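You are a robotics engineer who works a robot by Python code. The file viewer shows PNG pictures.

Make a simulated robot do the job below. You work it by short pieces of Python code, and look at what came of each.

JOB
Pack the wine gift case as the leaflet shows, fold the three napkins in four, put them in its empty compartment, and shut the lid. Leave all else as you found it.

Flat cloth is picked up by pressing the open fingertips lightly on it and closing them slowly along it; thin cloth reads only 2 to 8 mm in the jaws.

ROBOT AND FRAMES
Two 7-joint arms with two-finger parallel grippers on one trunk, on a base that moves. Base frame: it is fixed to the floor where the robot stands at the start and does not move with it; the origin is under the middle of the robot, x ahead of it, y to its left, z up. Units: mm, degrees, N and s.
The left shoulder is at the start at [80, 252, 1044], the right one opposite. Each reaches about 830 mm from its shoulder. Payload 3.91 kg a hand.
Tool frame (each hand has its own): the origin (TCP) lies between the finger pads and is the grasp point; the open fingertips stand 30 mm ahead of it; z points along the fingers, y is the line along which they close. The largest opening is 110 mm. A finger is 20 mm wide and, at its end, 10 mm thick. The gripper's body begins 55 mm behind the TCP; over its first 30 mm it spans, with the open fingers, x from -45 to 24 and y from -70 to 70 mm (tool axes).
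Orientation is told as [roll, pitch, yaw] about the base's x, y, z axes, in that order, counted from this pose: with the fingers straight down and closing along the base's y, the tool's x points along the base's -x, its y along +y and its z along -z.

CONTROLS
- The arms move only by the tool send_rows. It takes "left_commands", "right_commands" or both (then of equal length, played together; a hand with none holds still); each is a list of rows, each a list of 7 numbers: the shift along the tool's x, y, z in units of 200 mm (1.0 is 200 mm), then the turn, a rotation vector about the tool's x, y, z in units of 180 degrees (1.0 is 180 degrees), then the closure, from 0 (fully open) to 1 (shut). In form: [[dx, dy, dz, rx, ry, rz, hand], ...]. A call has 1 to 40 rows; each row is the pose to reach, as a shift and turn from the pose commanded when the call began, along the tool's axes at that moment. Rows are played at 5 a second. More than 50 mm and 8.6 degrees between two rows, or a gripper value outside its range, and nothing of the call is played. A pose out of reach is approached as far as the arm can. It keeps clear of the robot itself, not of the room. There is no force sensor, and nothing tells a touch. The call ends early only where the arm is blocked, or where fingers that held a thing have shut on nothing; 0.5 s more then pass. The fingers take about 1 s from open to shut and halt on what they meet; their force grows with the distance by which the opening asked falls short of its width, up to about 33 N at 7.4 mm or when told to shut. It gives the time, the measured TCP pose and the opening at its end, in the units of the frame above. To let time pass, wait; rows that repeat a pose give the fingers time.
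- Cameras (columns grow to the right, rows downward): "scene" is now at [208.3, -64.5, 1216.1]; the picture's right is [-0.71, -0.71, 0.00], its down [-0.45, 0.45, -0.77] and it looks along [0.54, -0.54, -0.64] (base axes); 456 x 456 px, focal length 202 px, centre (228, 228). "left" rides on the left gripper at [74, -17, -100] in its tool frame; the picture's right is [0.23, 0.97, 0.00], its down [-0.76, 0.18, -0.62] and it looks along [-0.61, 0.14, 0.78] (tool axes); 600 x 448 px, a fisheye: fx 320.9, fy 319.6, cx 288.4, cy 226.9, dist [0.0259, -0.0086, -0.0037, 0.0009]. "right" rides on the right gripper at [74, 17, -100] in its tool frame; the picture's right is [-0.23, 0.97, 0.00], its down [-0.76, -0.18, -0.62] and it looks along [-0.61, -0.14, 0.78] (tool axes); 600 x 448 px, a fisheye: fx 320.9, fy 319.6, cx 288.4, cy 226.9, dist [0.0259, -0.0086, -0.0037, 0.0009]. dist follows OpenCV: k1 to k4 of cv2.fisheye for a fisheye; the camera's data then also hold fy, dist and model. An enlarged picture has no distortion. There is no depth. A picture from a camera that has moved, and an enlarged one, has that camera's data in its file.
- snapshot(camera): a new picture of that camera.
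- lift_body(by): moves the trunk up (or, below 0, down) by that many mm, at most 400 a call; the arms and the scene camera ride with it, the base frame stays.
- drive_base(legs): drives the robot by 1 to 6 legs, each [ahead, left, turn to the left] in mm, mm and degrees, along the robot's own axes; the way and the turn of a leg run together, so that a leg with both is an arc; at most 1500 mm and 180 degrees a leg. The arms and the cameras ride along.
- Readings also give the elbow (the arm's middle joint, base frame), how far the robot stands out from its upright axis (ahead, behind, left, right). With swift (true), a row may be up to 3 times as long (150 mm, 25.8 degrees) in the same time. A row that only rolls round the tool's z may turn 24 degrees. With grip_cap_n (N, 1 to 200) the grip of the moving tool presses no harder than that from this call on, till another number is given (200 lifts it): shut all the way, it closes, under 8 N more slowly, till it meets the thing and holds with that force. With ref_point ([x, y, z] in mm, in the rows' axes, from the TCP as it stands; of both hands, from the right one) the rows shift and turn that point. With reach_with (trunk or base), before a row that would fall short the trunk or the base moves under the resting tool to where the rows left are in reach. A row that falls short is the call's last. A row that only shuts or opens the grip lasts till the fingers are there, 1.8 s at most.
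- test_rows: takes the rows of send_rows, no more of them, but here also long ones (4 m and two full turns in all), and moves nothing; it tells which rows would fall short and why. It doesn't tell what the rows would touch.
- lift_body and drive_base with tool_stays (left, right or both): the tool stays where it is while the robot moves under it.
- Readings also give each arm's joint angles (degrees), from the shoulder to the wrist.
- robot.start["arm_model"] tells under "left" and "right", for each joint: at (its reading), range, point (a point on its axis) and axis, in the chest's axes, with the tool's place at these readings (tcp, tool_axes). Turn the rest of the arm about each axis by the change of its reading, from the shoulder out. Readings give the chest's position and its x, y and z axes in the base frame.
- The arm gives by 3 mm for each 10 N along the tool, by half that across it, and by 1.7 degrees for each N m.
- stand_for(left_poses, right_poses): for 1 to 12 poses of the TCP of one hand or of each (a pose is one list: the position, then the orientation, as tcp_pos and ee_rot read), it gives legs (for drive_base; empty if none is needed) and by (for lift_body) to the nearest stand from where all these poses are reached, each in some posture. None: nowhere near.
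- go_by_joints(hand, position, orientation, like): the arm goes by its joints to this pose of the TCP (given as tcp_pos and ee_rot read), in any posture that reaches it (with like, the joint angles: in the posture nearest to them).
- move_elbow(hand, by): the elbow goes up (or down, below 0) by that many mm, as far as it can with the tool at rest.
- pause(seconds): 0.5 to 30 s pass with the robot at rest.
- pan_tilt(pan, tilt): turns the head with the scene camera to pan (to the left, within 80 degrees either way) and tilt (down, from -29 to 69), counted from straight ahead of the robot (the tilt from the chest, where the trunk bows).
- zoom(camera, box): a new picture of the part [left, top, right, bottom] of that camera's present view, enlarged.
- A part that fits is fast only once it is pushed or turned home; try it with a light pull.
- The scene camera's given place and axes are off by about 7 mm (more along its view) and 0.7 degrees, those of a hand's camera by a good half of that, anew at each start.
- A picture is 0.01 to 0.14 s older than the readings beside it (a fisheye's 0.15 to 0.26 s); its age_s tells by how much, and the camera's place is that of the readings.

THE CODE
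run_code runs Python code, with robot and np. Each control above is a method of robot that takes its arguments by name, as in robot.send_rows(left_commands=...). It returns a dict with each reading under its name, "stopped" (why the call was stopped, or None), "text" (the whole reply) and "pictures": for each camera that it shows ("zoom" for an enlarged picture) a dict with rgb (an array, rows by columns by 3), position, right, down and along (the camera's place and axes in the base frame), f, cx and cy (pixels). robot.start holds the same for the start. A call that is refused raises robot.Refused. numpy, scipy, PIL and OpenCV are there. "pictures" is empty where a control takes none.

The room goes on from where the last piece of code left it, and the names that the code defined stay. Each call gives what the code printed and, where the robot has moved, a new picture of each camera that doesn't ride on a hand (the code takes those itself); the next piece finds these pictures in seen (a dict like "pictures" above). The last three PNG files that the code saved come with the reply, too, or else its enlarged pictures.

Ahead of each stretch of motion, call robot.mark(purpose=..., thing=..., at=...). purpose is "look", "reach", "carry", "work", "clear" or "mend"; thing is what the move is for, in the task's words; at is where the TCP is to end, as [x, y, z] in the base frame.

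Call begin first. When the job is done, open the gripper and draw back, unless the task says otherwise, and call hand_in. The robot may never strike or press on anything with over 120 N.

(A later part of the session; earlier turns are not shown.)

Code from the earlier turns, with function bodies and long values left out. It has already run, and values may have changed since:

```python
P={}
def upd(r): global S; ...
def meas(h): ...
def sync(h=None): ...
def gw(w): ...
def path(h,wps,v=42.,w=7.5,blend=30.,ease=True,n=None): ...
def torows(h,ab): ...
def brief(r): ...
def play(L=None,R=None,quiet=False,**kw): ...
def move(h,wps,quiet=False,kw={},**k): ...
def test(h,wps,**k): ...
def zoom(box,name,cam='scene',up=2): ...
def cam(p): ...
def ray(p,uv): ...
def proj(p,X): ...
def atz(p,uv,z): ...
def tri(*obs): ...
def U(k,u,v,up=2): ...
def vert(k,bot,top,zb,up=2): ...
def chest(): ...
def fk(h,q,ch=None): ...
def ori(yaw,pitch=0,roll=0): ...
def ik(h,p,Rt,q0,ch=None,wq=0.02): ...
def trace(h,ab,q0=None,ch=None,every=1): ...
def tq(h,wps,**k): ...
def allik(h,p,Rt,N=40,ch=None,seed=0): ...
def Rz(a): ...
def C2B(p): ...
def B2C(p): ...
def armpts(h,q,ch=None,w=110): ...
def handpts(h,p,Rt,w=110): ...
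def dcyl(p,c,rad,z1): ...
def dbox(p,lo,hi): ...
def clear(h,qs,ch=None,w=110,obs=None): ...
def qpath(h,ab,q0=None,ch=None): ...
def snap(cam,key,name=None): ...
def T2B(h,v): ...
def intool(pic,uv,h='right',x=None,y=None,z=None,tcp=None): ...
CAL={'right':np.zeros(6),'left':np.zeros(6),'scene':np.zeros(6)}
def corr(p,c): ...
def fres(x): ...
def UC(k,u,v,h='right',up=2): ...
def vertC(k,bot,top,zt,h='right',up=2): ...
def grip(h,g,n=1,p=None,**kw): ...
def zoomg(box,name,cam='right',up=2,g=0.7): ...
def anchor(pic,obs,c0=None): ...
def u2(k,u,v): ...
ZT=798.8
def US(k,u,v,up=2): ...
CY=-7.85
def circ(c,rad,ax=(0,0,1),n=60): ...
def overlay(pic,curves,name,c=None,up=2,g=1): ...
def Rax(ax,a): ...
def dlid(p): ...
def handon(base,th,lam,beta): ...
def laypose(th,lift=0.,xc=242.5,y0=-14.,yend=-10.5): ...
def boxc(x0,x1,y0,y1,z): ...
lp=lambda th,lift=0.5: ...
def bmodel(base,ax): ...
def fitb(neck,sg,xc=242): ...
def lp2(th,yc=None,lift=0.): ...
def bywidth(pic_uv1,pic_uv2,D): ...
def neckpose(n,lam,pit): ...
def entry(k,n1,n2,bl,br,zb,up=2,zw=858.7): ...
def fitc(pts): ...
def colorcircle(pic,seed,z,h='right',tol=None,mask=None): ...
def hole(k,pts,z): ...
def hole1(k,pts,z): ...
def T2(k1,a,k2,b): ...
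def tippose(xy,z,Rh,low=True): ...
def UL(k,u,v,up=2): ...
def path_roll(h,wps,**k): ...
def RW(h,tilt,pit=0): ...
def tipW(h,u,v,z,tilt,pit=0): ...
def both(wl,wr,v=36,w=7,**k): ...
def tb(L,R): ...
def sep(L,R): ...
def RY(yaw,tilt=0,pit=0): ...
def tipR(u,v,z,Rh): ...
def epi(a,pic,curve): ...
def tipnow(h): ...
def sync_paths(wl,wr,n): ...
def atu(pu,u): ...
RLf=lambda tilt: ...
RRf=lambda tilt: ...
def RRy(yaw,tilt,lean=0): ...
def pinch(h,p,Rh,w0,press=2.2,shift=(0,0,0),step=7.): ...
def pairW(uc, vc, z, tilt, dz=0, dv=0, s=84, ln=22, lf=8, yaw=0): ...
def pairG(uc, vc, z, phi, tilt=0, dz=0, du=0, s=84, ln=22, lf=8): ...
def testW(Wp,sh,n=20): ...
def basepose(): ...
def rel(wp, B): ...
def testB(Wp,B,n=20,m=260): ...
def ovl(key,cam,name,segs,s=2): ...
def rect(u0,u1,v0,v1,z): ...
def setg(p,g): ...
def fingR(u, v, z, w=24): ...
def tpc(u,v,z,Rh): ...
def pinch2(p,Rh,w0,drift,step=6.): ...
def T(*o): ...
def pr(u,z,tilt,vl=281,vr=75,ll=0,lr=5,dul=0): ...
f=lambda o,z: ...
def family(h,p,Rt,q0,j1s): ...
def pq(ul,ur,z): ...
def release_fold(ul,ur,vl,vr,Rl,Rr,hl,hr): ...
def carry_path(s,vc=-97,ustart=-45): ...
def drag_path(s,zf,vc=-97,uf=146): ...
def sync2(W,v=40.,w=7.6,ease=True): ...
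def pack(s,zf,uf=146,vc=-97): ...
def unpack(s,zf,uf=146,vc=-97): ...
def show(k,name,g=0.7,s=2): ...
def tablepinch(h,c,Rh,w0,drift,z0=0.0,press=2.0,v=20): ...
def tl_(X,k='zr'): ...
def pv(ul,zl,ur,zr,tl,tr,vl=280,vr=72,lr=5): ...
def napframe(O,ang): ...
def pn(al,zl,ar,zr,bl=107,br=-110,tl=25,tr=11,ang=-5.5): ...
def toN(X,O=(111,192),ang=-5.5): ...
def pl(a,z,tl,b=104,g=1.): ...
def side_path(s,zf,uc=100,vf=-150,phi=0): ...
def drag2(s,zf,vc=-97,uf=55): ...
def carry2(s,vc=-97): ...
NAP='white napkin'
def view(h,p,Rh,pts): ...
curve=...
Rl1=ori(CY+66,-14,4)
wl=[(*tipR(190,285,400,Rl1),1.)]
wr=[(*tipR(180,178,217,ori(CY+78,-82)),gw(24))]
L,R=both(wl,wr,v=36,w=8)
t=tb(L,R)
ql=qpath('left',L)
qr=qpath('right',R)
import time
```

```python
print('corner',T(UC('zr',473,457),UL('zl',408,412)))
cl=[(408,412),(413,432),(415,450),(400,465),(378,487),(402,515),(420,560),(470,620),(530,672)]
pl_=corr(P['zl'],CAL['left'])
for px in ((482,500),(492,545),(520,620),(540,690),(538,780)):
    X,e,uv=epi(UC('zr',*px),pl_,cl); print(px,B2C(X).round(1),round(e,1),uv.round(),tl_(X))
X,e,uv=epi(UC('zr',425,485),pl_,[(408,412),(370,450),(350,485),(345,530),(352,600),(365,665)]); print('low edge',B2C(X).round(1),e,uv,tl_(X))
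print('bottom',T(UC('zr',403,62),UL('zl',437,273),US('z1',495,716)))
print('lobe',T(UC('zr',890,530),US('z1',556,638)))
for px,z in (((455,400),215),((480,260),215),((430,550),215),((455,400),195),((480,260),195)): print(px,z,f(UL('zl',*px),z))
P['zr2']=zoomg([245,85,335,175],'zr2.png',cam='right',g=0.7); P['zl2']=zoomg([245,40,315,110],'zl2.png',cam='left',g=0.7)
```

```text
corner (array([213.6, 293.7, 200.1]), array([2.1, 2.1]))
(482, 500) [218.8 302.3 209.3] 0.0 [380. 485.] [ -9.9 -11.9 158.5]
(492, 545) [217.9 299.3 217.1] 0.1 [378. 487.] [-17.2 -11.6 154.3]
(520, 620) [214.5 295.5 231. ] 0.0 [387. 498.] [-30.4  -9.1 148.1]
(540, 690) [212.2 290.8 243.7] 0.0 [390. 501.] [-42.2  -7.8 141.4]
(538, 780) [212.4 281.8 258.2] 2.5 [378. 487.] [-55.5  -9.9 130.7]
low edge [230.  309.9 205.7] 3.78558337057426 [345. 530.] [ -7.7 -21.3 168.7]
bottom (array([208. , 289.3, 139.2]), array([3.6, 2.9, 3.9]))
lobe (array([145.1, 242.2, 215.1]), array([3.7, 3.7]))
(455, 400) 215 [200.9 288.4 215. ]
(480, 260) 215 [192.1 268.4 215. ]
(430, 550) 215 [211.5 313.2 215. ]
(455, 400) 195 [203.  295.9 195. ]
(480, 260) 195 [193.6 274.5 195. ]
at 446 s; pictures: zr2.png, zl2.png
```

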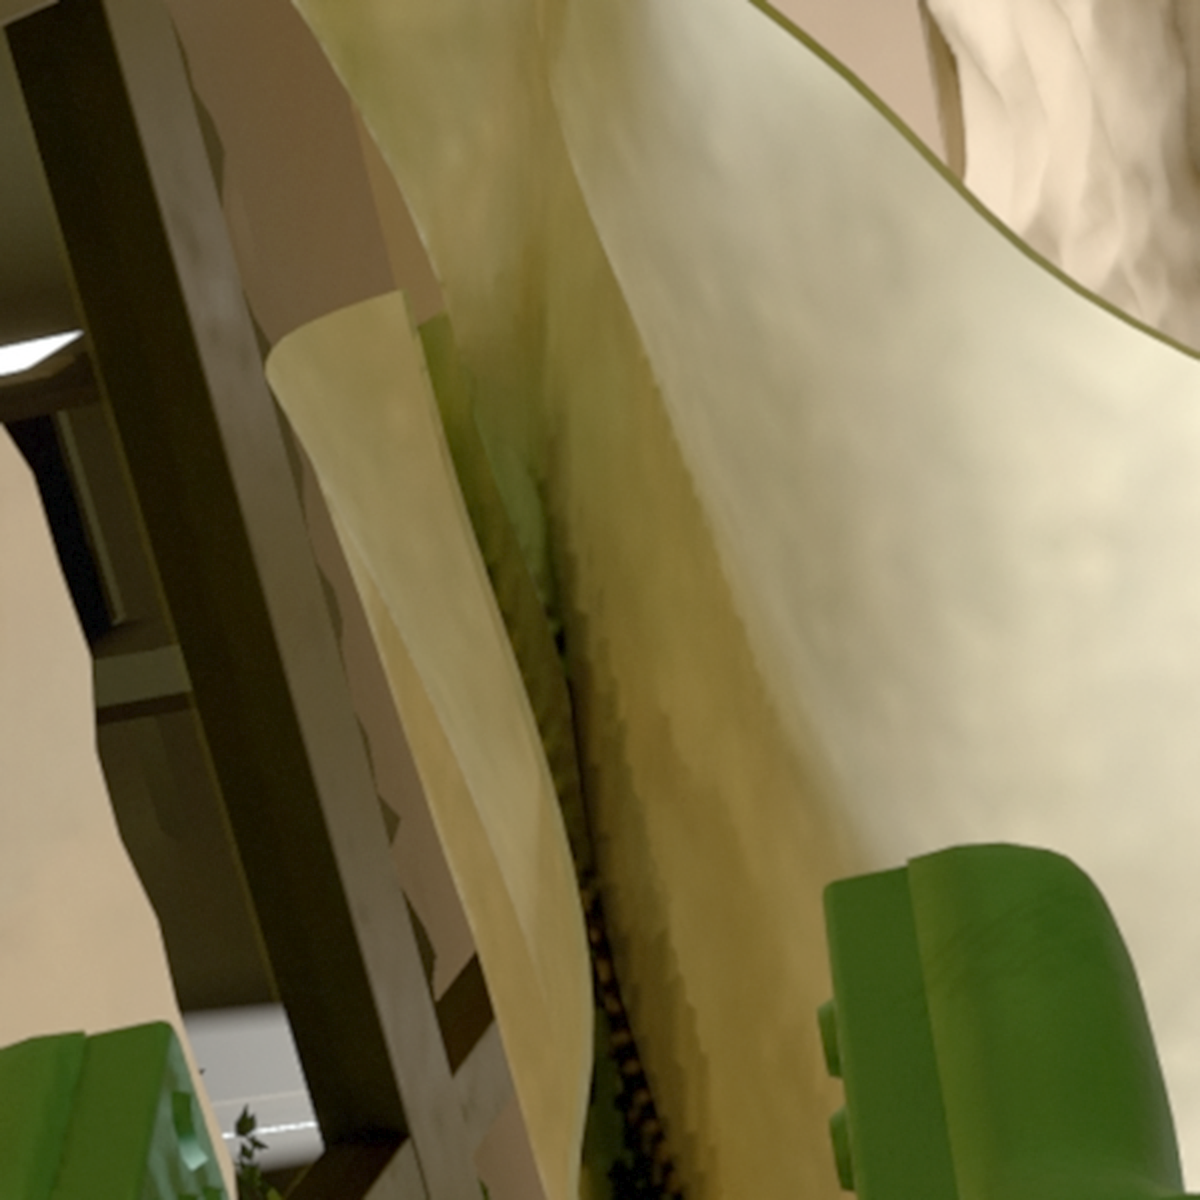

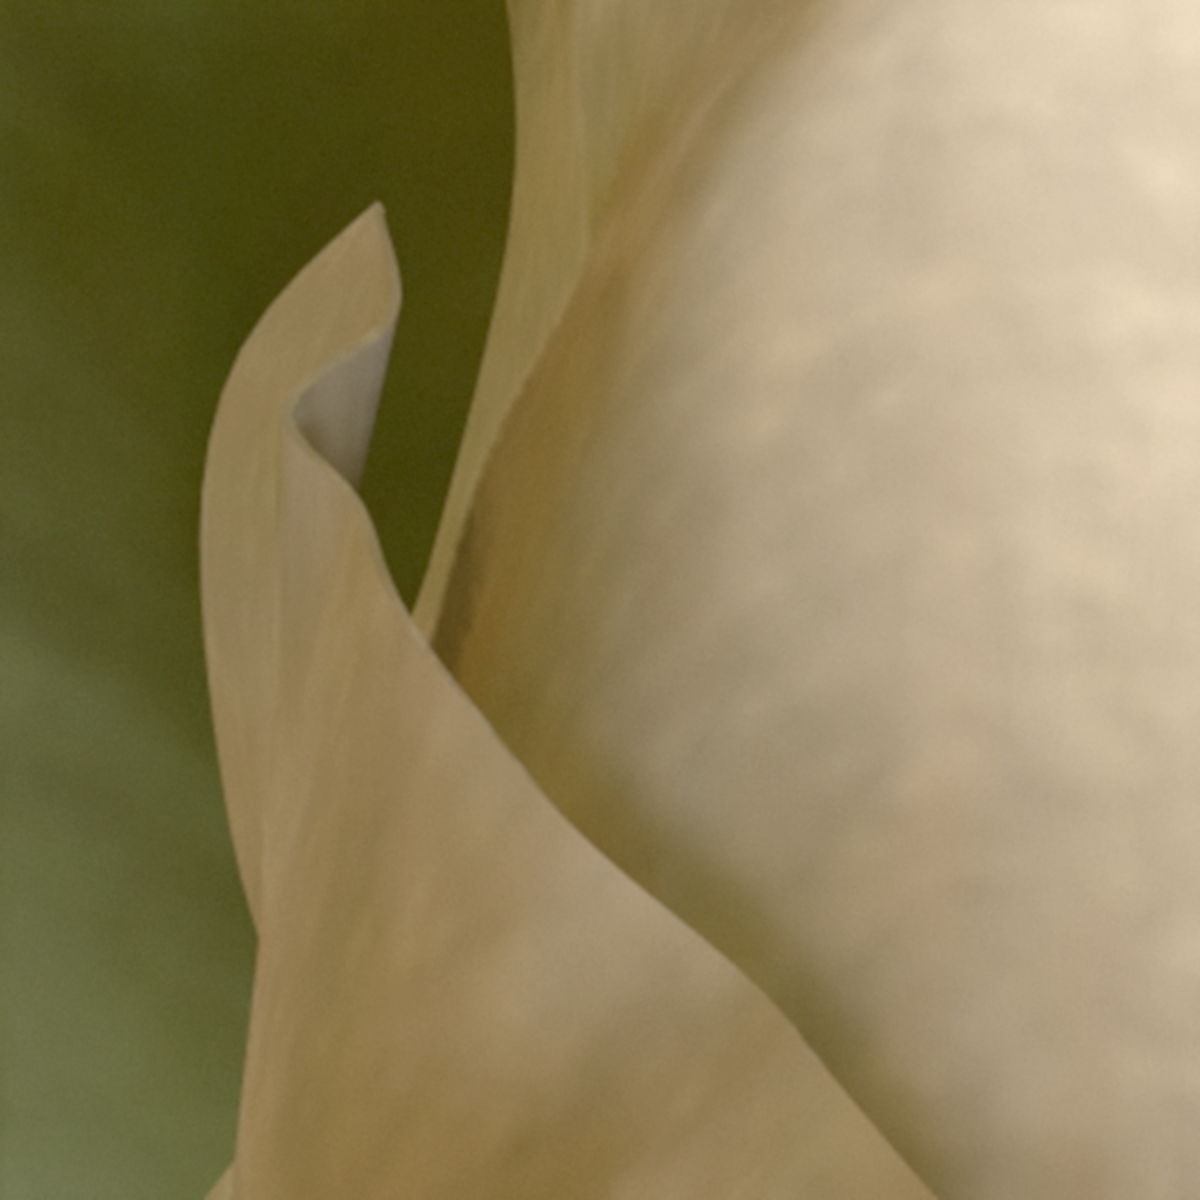

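```python
yw=78; Rg=ori(CY+yw,-82); dv=np.array([np.cos(np.radians(yw)),np.sin(np.radians(yw))]); lv=np.array([dv[1],-dv[0]])
E=np.array([214.5,294.]); tgt=E+9*lv+12*dv
def rg(back,lat=0,z=217,w=24): q_=tgt-back*dv+lat*lv; return (*tipR(q_[0],q_[1],z+back*0.14,Rg),gw(w))
R=path('right',[rg(75,2),rg(30,1)],v=30,blend=20); Rall=R+[rg(15),rg(0)]
t=robot.test_rows(right_commands=torows('right',Rall))['text']; qr=qpath('right',Rall); print(t,np.round(qr[-1]),[round(fk('right',q)[2][3][2]) for q in qr])
robot.mark(purpose='reach',thing=NAP,at=list(rg(0)[0]))
if 'every row' in t: r=play(R=R)
P['zr']=zoomg([215,90,365,230],'zr.png',cam='right',g=0.8); P['zl']=zoomg([225,10,335,120],'zl.png',cam='left',g=0.7)
```

```text
every row is in reach [110.  18. -92.  92. -27.  12. 108.] [1069, 1073, 1075, 1076, 1075, 1074, 1074, 1072]
t=447.3 stopped=None
 left: [ 747.9  -71.  1227.9] [  4.  -13.9  58.2] w=1.8 q=[ 163.5   20.7 -105.7   80.5  122.8 -111.4  130.2] elb=[ 629.1  165.  1343. ]
 right: [ 768.2 -106.1 1023.5] [  0.4 -82.2  69.7] w=23.9 q=[110.1  22.5 -91.5  95.8 -26.1  13.2 106.9] elb=[ 514.2 -525.1 1073.9]
at 447 s; pictures: scene, zr.png, zl.png
```

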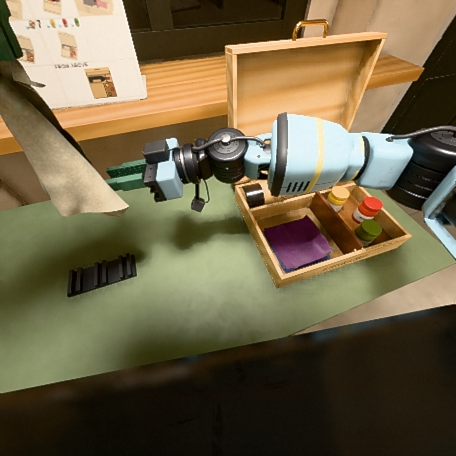

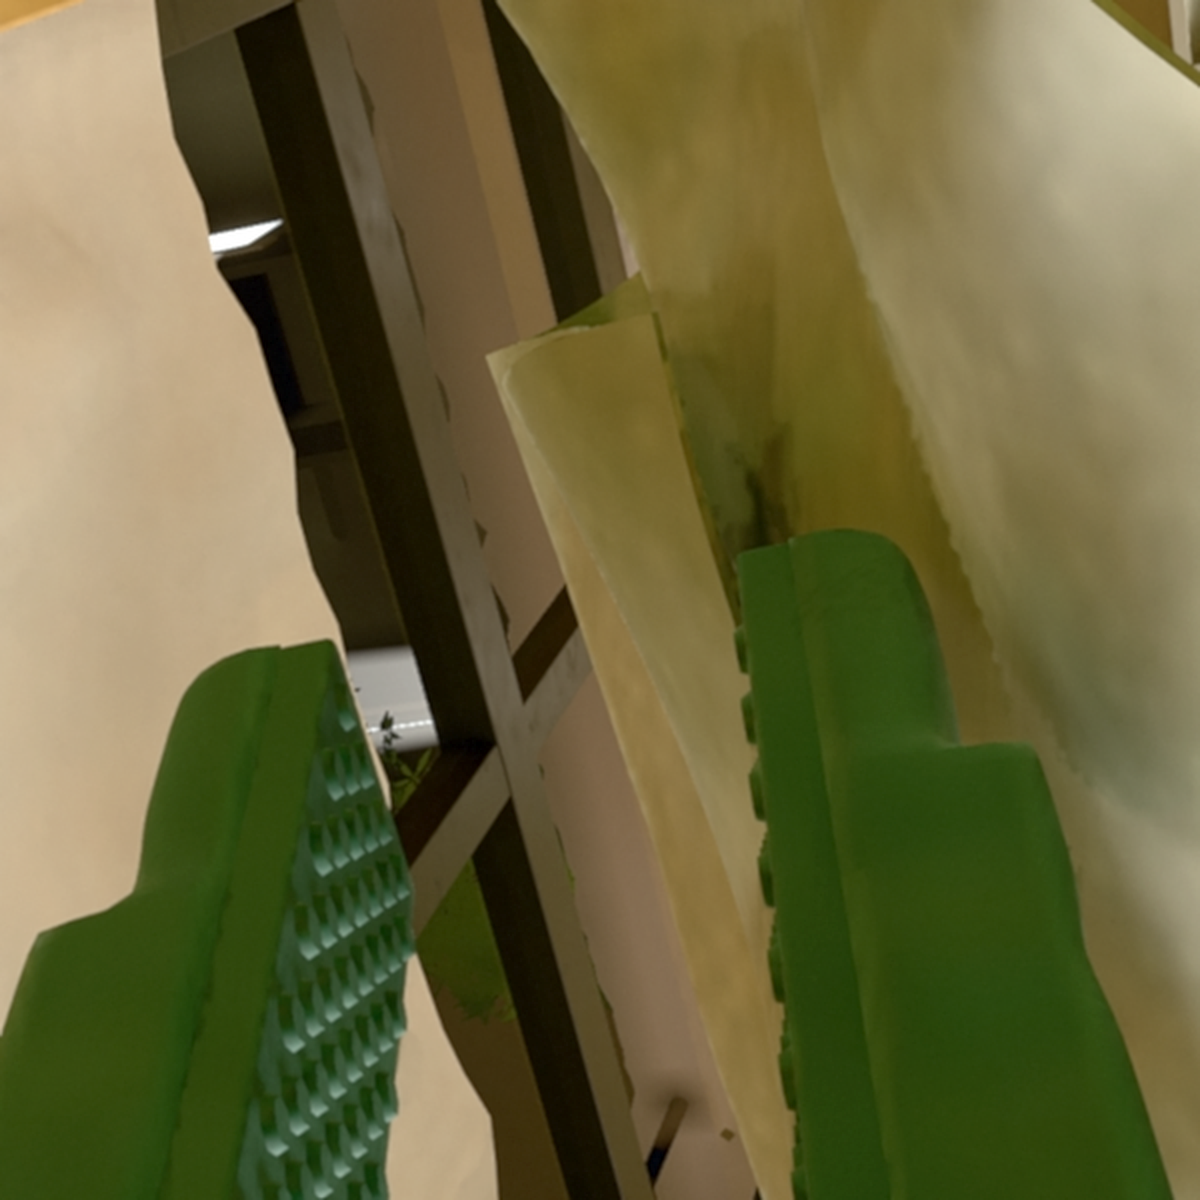

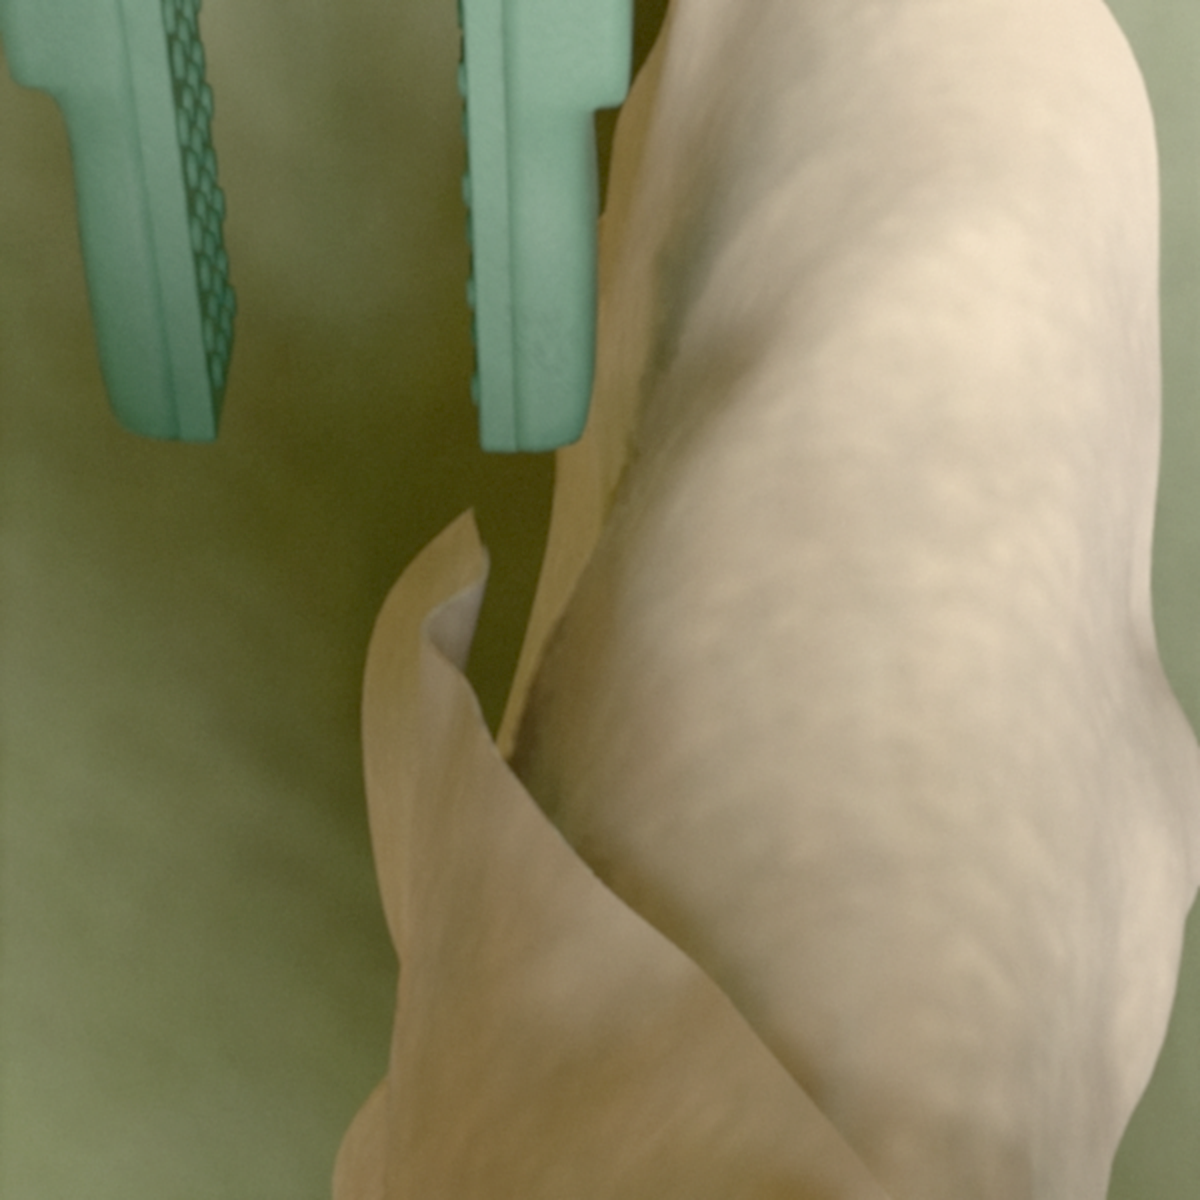

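```python
X,e=tri(UC('zr',652,314),UC('zr2',402,291)); print('corner by right cam twice',tl_(X),e.round(1),B2C(X).round(1))
X,e=tri(UC('zr',652,314),UL('zl',472,510)); print('corner r+l',tl_(X),e.round(1))
cr=[(402,291),(430,370),(470,510),(520,660),(560,790),(590,970),(590,1060)]
for px in ((680,420),(710,530),(738,620)):
    X,e,uv=epi(UC('zr',*px),corr(P['zr2'],CAL['right']),cr); print(px,tl_(X),round(e,1),uv.round())
# where the left camera sees the right near finger's top inner corner
Xf=P['zr']['tcp'][0]+P['zr']['tcp'][1]@np.array([-10,12,30.]); print(proj(corr(P['zl'],CAL['left']),Xf[None])*2)
for px in ((652,314),(680,420),(710,530),(738,620)):
    pc_,uv=UC('zr',*px); o=np.array(pc_['position']); 
    X=atz(pc_,uv,ZT+210); dirv=P['zr']['tcp'][1].T@(X-o); o_=P['zr']['tcp'][1].T@(o-P['zr']['tcp'][0])
    print(px,[(o_+dirv*(zz_-o_[2])/dirv[2]).round(1) for zz_ in (44,50,56)])
```

```text
corner by right cam twice [19.2  8.8 46.6] [0.7 0.7] [214.4 290.9 199.4]
corner r+l [18.7 10.6 49.6] [1.4 1.4]
(680, 420) [18.5 10.5 31.3] 0.0 [428. 363.]
(710, 530) [12.1 11.  29.7] 0.0 [460. 475.]
(738, 620) [ 8.2 11.8 25.2] 0.1 [487. 560.]
[[453.1 472.9]]
(652, 314) [array([20.6,  9.5, 44. ]), array([18.5,  9.2, 50. ]), array([16.4,  8.9, 56. ])]
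(680, 420) [array([13.5,  9.9, 44. ]), array([11.1,  9.6, 50. ]), array([ 8.8,  9.3, 56. ])]
(710, 530) [array([ 5.7, 10.4, 44. ]), array([ 3. , 10.1, 50. ]), array([ 0.3,  9.8, 56. ])]
(738, 620) [array([-1.1, 11. , 44. ]), array([-4.1, 10.8, 50. ]), array([-7.1, 10.5, 56. ])]
at 447 s; pictures: none, as the robot has not moved
```

```python
R=[rg(24,-2.5),rg(14,-3),rg(5,-2.5),rg(-1,-2)]
r=play(R=R); time.sleep(1.0)
P['zr']=zoomg([215,90,365,230],'zr.png',cam='right',g=0.8); P['zl']=zoomg([225,10,335,120],'zl.png',cam='left',g=0.7)
```

```text
t=448.4 stopped=None
 left: [ 748.   -70.9 1227.8] [  4.  -13.9  58.2] w=1.8 q=[ 163.5   20.7 -105.7   80.5  122.8 -111.4  130.2] elb=[ 629.1  165.  1343. ]
 right: [ 776.3  -76.3 1019. ] [  0.3 -82.2  69.7] w=23.9 q=[110.   17.5 -92.2  92.3 -25.9  11.6 106.7] elb=[ 529.  -499.9 1072.1]
at 449 s; pictures: scene, zr.png, zl.png
```

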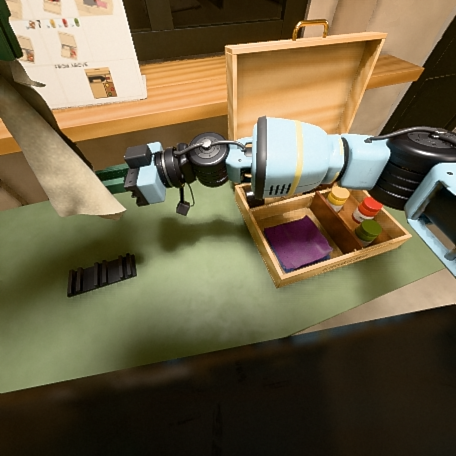

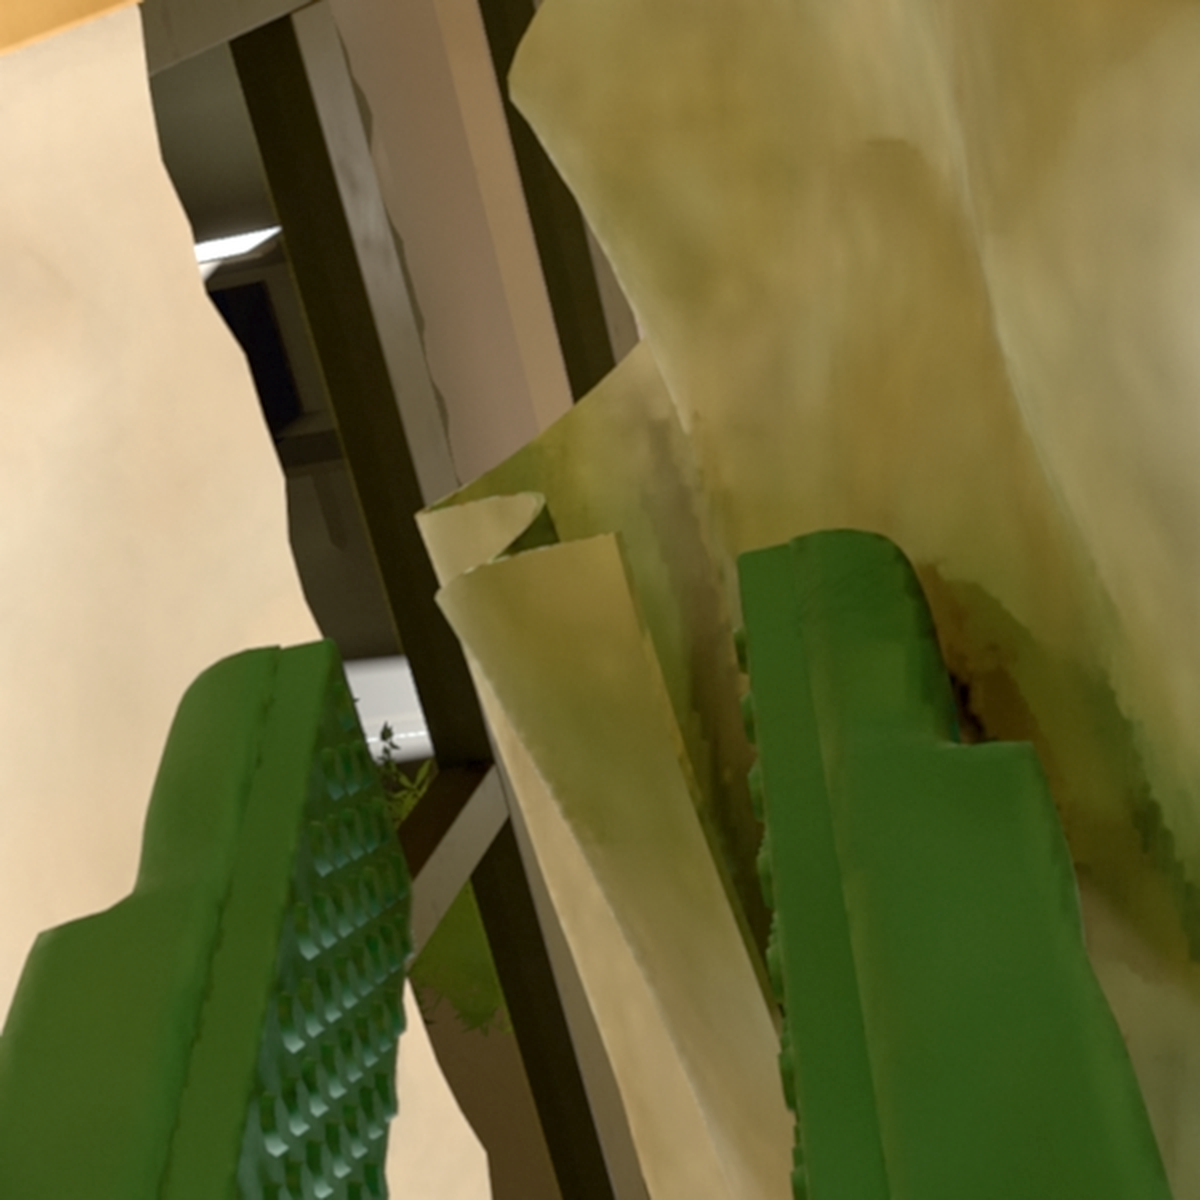

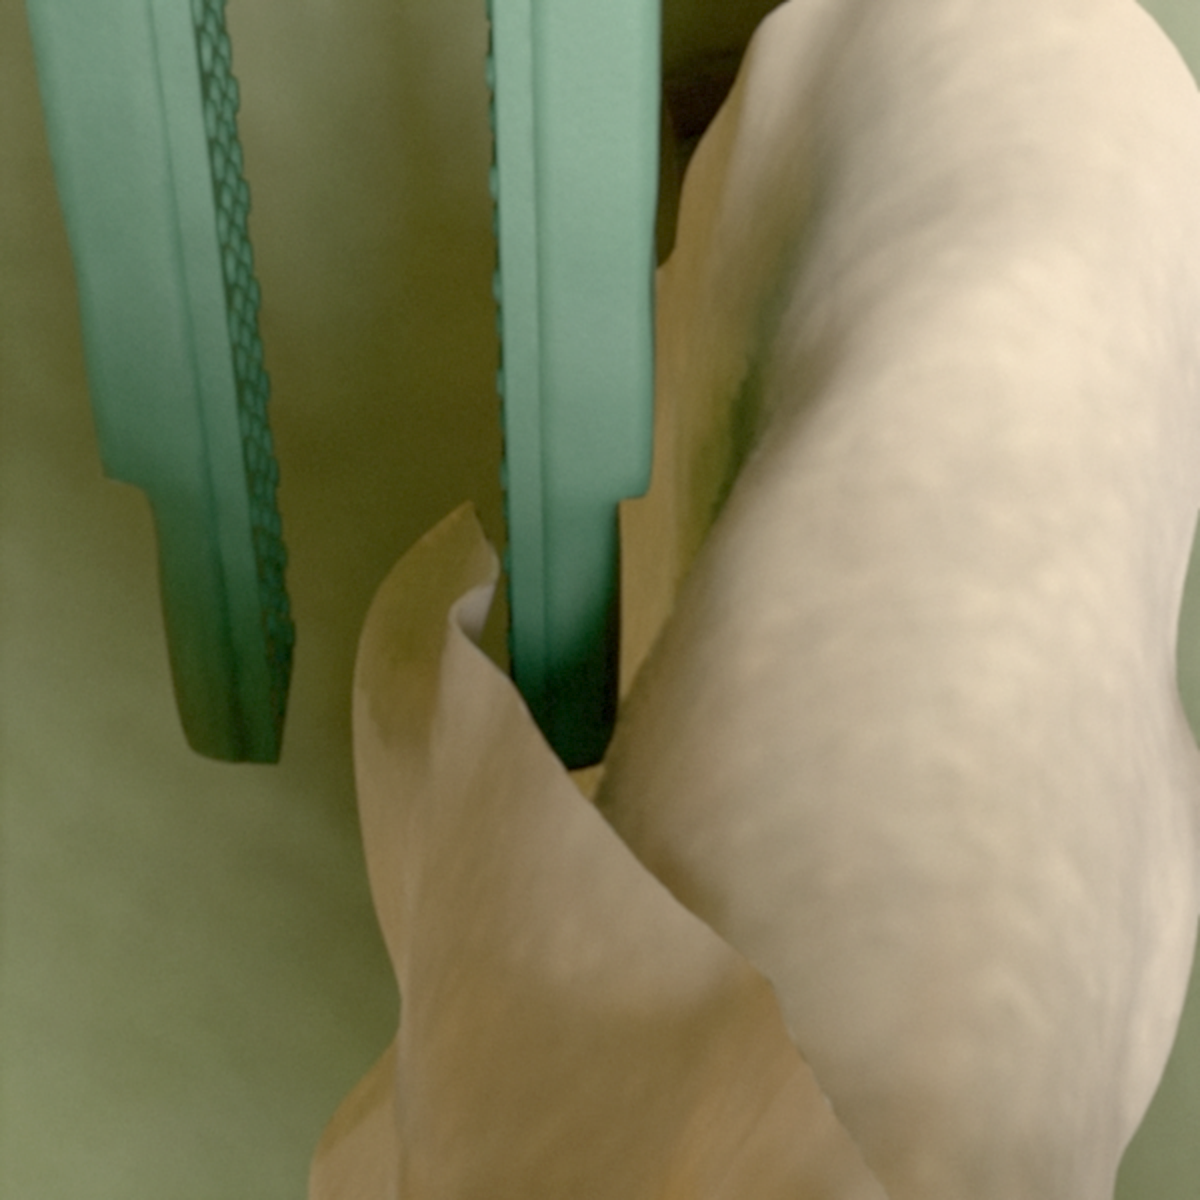

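```python
R=[rg(-1,-3.2,w=17),rg(-1,-4.4,w=10),rg(-1,-5.6,w=0),rg(-1,-6.8,w=0)]
robot.mark(purpose='work',thing=NAP,at=list(R[-1][0]))
r=play(R=R); time.sleep(0.5)
P['zr']=zoomg([215,90,365,230],'zr.png',cam='right',g=0.8); P['zl']=zoomg([225,10,335,120],'zl.png',cam='left',g=0.7)
```

```text
t=450.3 stopped=None
 left: [ 747.9  -71.  1227.9] [  4.  -13.9  58.2] w=1.8 q=[ 163.5   20.7 -105.7   80.5  122.8 -111.4  130.2] elb=[ 629.1  165.  1343. ]
 right: [ 772.1  -74.9 1019.4] [  0.  -82.2  70.1] w=2.0 q=[110.3  17.7 -92.7  93.4 -25.9  10.6 106.9] elb=[ 528.3 -501.  1073.8]
at 450 s; pictures: scene, zr.png, zl.png
```

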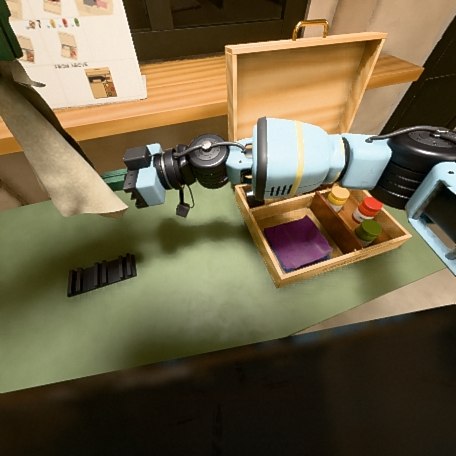

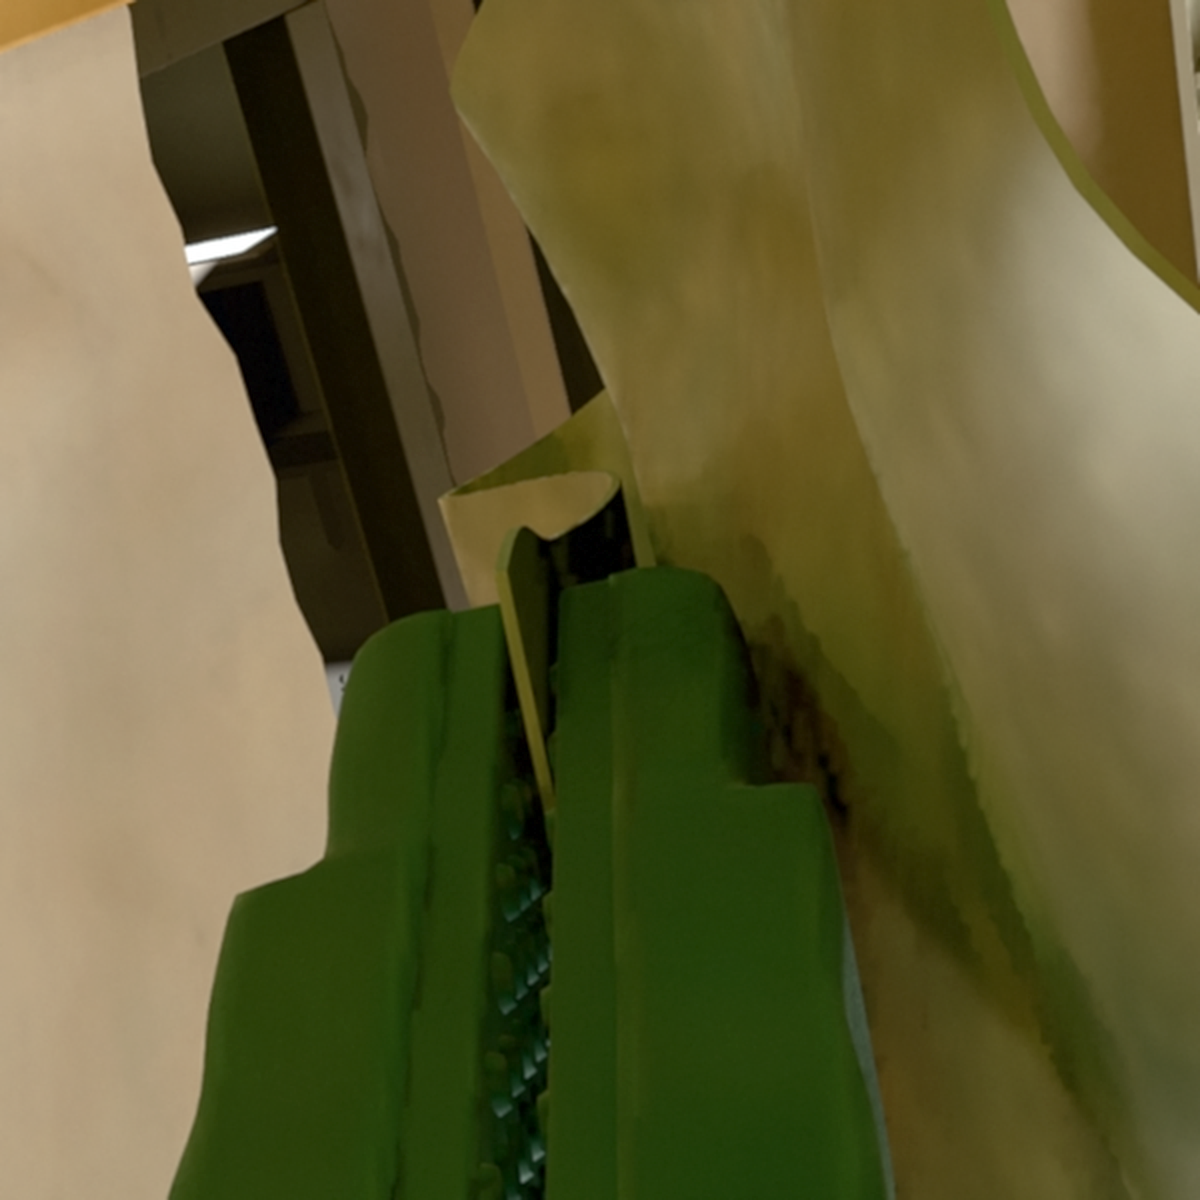

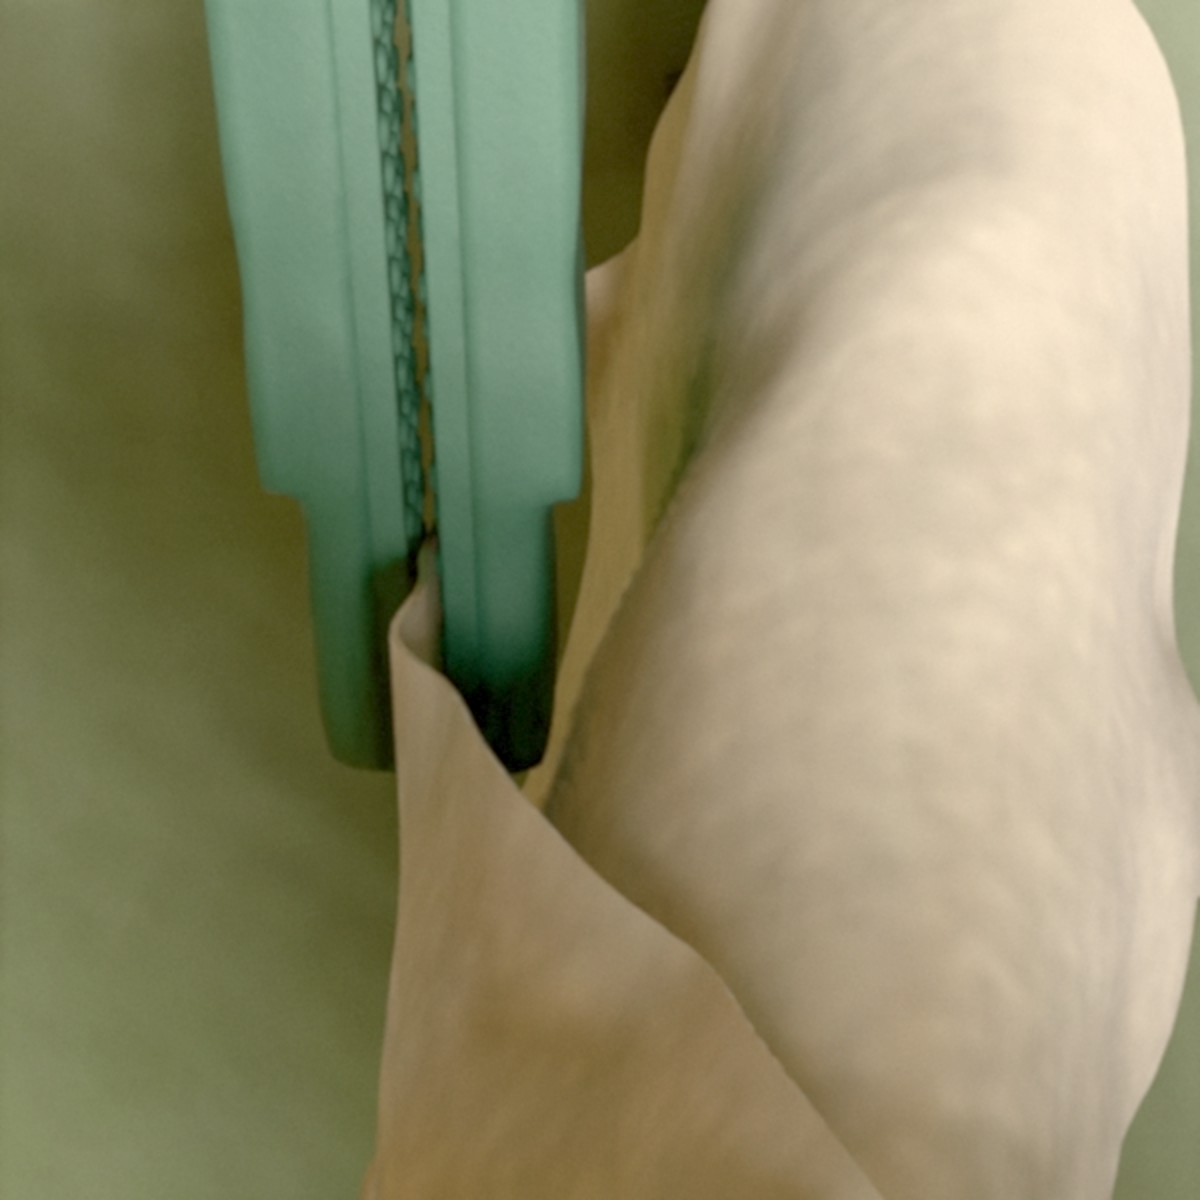

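```python
print(tipnow('left'),tipnow('right'))
W=[((*tipR(186,298,396,ori(CY+22,-12,2)),1.),(*tipR(195,238,236,ori(CY+82,-66)),1.)),
   ((*tipR(178,318,382,ori(CY-28,-12)),1.),(*tipR(172,188,285,ori(CY+90,-44)),1.)),
   ((*tipR(168,326,362,ori(CY-72,-20)),1.),(*tipR(155,160,345,ori(CY+96,-22)),1.))]
L,R=sync2(W,v=40,w=8); print(len(L),sep(L,R),tb(L,R))
W2=[((*tipR(166,335,352,ori(CY-82,-30)),gw(20)),(*tipR(153,158,362,ori(CY+97,-17)),1.)),
    ((*tipR(162,345,285,ori(CY-88,-55)),gw(24)),(*tipR(150,165,380,ori(CY+98,-10)),1.)),
    ((*tipR(158,325,195,ori(CY-90,-78)),gw(24)),(*tipR(150,170,385,ori(CY+98,-8)),1.))]
L,R=sync2(W+W2,v=40,w=8); print(len(L),tb(L,R))
ql=qpath('left',L); qr=qpath('right',R)
print(np.round(ql[::3])); print(np.round(qr[::3])); print([round(fk('left',q)[2][3][2]) for q in ql]); print([round(fk('right',q)[2][3][2]) for q in qr]); clear('left',ql); clear('right',qr)
print(robot.start['arm_model']['left']['range'])
```

```text
[190. 285. 400.] [219.4 306.3 216.9]
19 [185. 181. 178. 175. 173. 171. 170. 168. 166. 165. 163. 163. 162. 162. 162. 163. 165. 166. 167.] every row is in reach
27 every row is in reach
[[ 163.   21. -105.   82.  122. -111.  127.]
 [ 162.   27. -100.   89.  118. -108.  107.]
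 [ 160.   32.  -95.   95.  115. -105.   86.]
 [ 157.   38.  -91.   99.  114. -103.   64.]
 [ 153.   43.  -86.  103.  114. -100.   41.]
 [ 149.   48.  -82.  106.  115.  -96.   17.]
 [ 142.   55.  -77.  108.  119.  -91.   -7.]
 [ 127.   71.  -74.  116.  127.  -70.  -29.]
 [ 105.   80.  -78.  119.  148.  -46.  -69.]]
[[ 113.   19.  -94.   94.  -26.   11.  108.]
 [ 125.   24. -103.   99.  -24.   16.  115.]
 [ 136.   25. -109.  100.  -24.   23.  121.]
 [ 146.   24. -113.   99.  -25.   35.  125.]
 [ 154.   22. -115.   95.  -26.   48.  128.]
 [ 161.   18. -116.   89.  -27.   61.  130.]
 [ 166.   12. -116.   82.  -28.   74.  130.]
 [ 169.    7. -116.   76.  -28.   81.  130.]
 [ 170.    3. -116.   73.  -29.   85.  130.]]
[1342, 1340, 1337, 1333, 1328, 1323, 1317, 1311, 1304, 1297, 1289, 1282, 1274, 1265, 1256, 1247, 1238, 1229, 1213, 1194, 1171, 1150, 1133, 1120, 1107, 1095, 1088]
[1086, 1108, 1128, 1149, 1168, 1186, 1205, 1223, 1239, 1255, 1269, 1282, 1295, 1308, 1320, 1331, 1341, 1350, 1356, 1362, 1366, 1369, 1372, 1373, 1373, 1373, 1373]
{'lid': (261, 'cam', 0), 'case': (349, 'finger', 26), 'table': (110, 'cam', 26)}
{'lid': (103, 'fore', 4), 'case': (135, 'cam', 3), 'table': (126, 'cam', 0)}
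[[-66.0, 170.0], [-23.0, 147.0], [-147.0, 147.0], [2.0, 144.0], [-164.0, 164.0], [-115.0, 115.0], [-172.0, 172.0]]
at 450 s; pictures: scene
```

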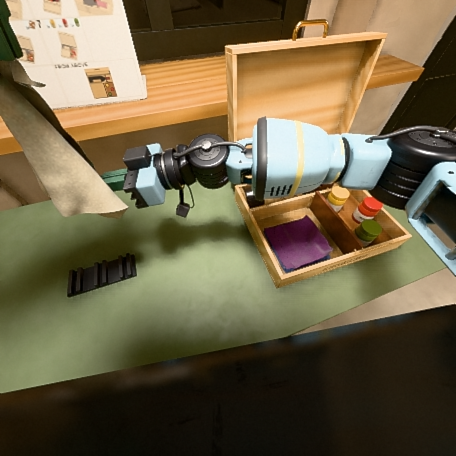

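```python
L,R=sync2(W,v=40,w=8)
robot.mark(purpose='work',thing=NAP,at=list(R[-1][0]))
r=play(L=L,R=R)
P['z0']=zoom([0,30,240,270],'z0.png'); snap('right','r0'); ovl('r0','right','b.png',[]); snap('left','l0'); ovl('l0','left','a.png',[])
```

```text
t=454.6 stopped=None
 left: [ 731.7  -10.8 1188.4] [  0.  -19.9 -80. ] w=1.7 q=[143.9  51.3 -77.7 107.  117.  -94.9  -0.1] elb=[ 645.8  317.  1225.2]
 right: [ 697.6 -193.9 1172.1] [  0.2 -21.8  88. ] w=2.0 q=[ 157.6   15.7 -105.3   83.9  -37.6   75.4  137.4] elb=[ 470.1 -473.1 1322. ]
at 455 s; pictures: scene, z0.png, b.png, a.png
```

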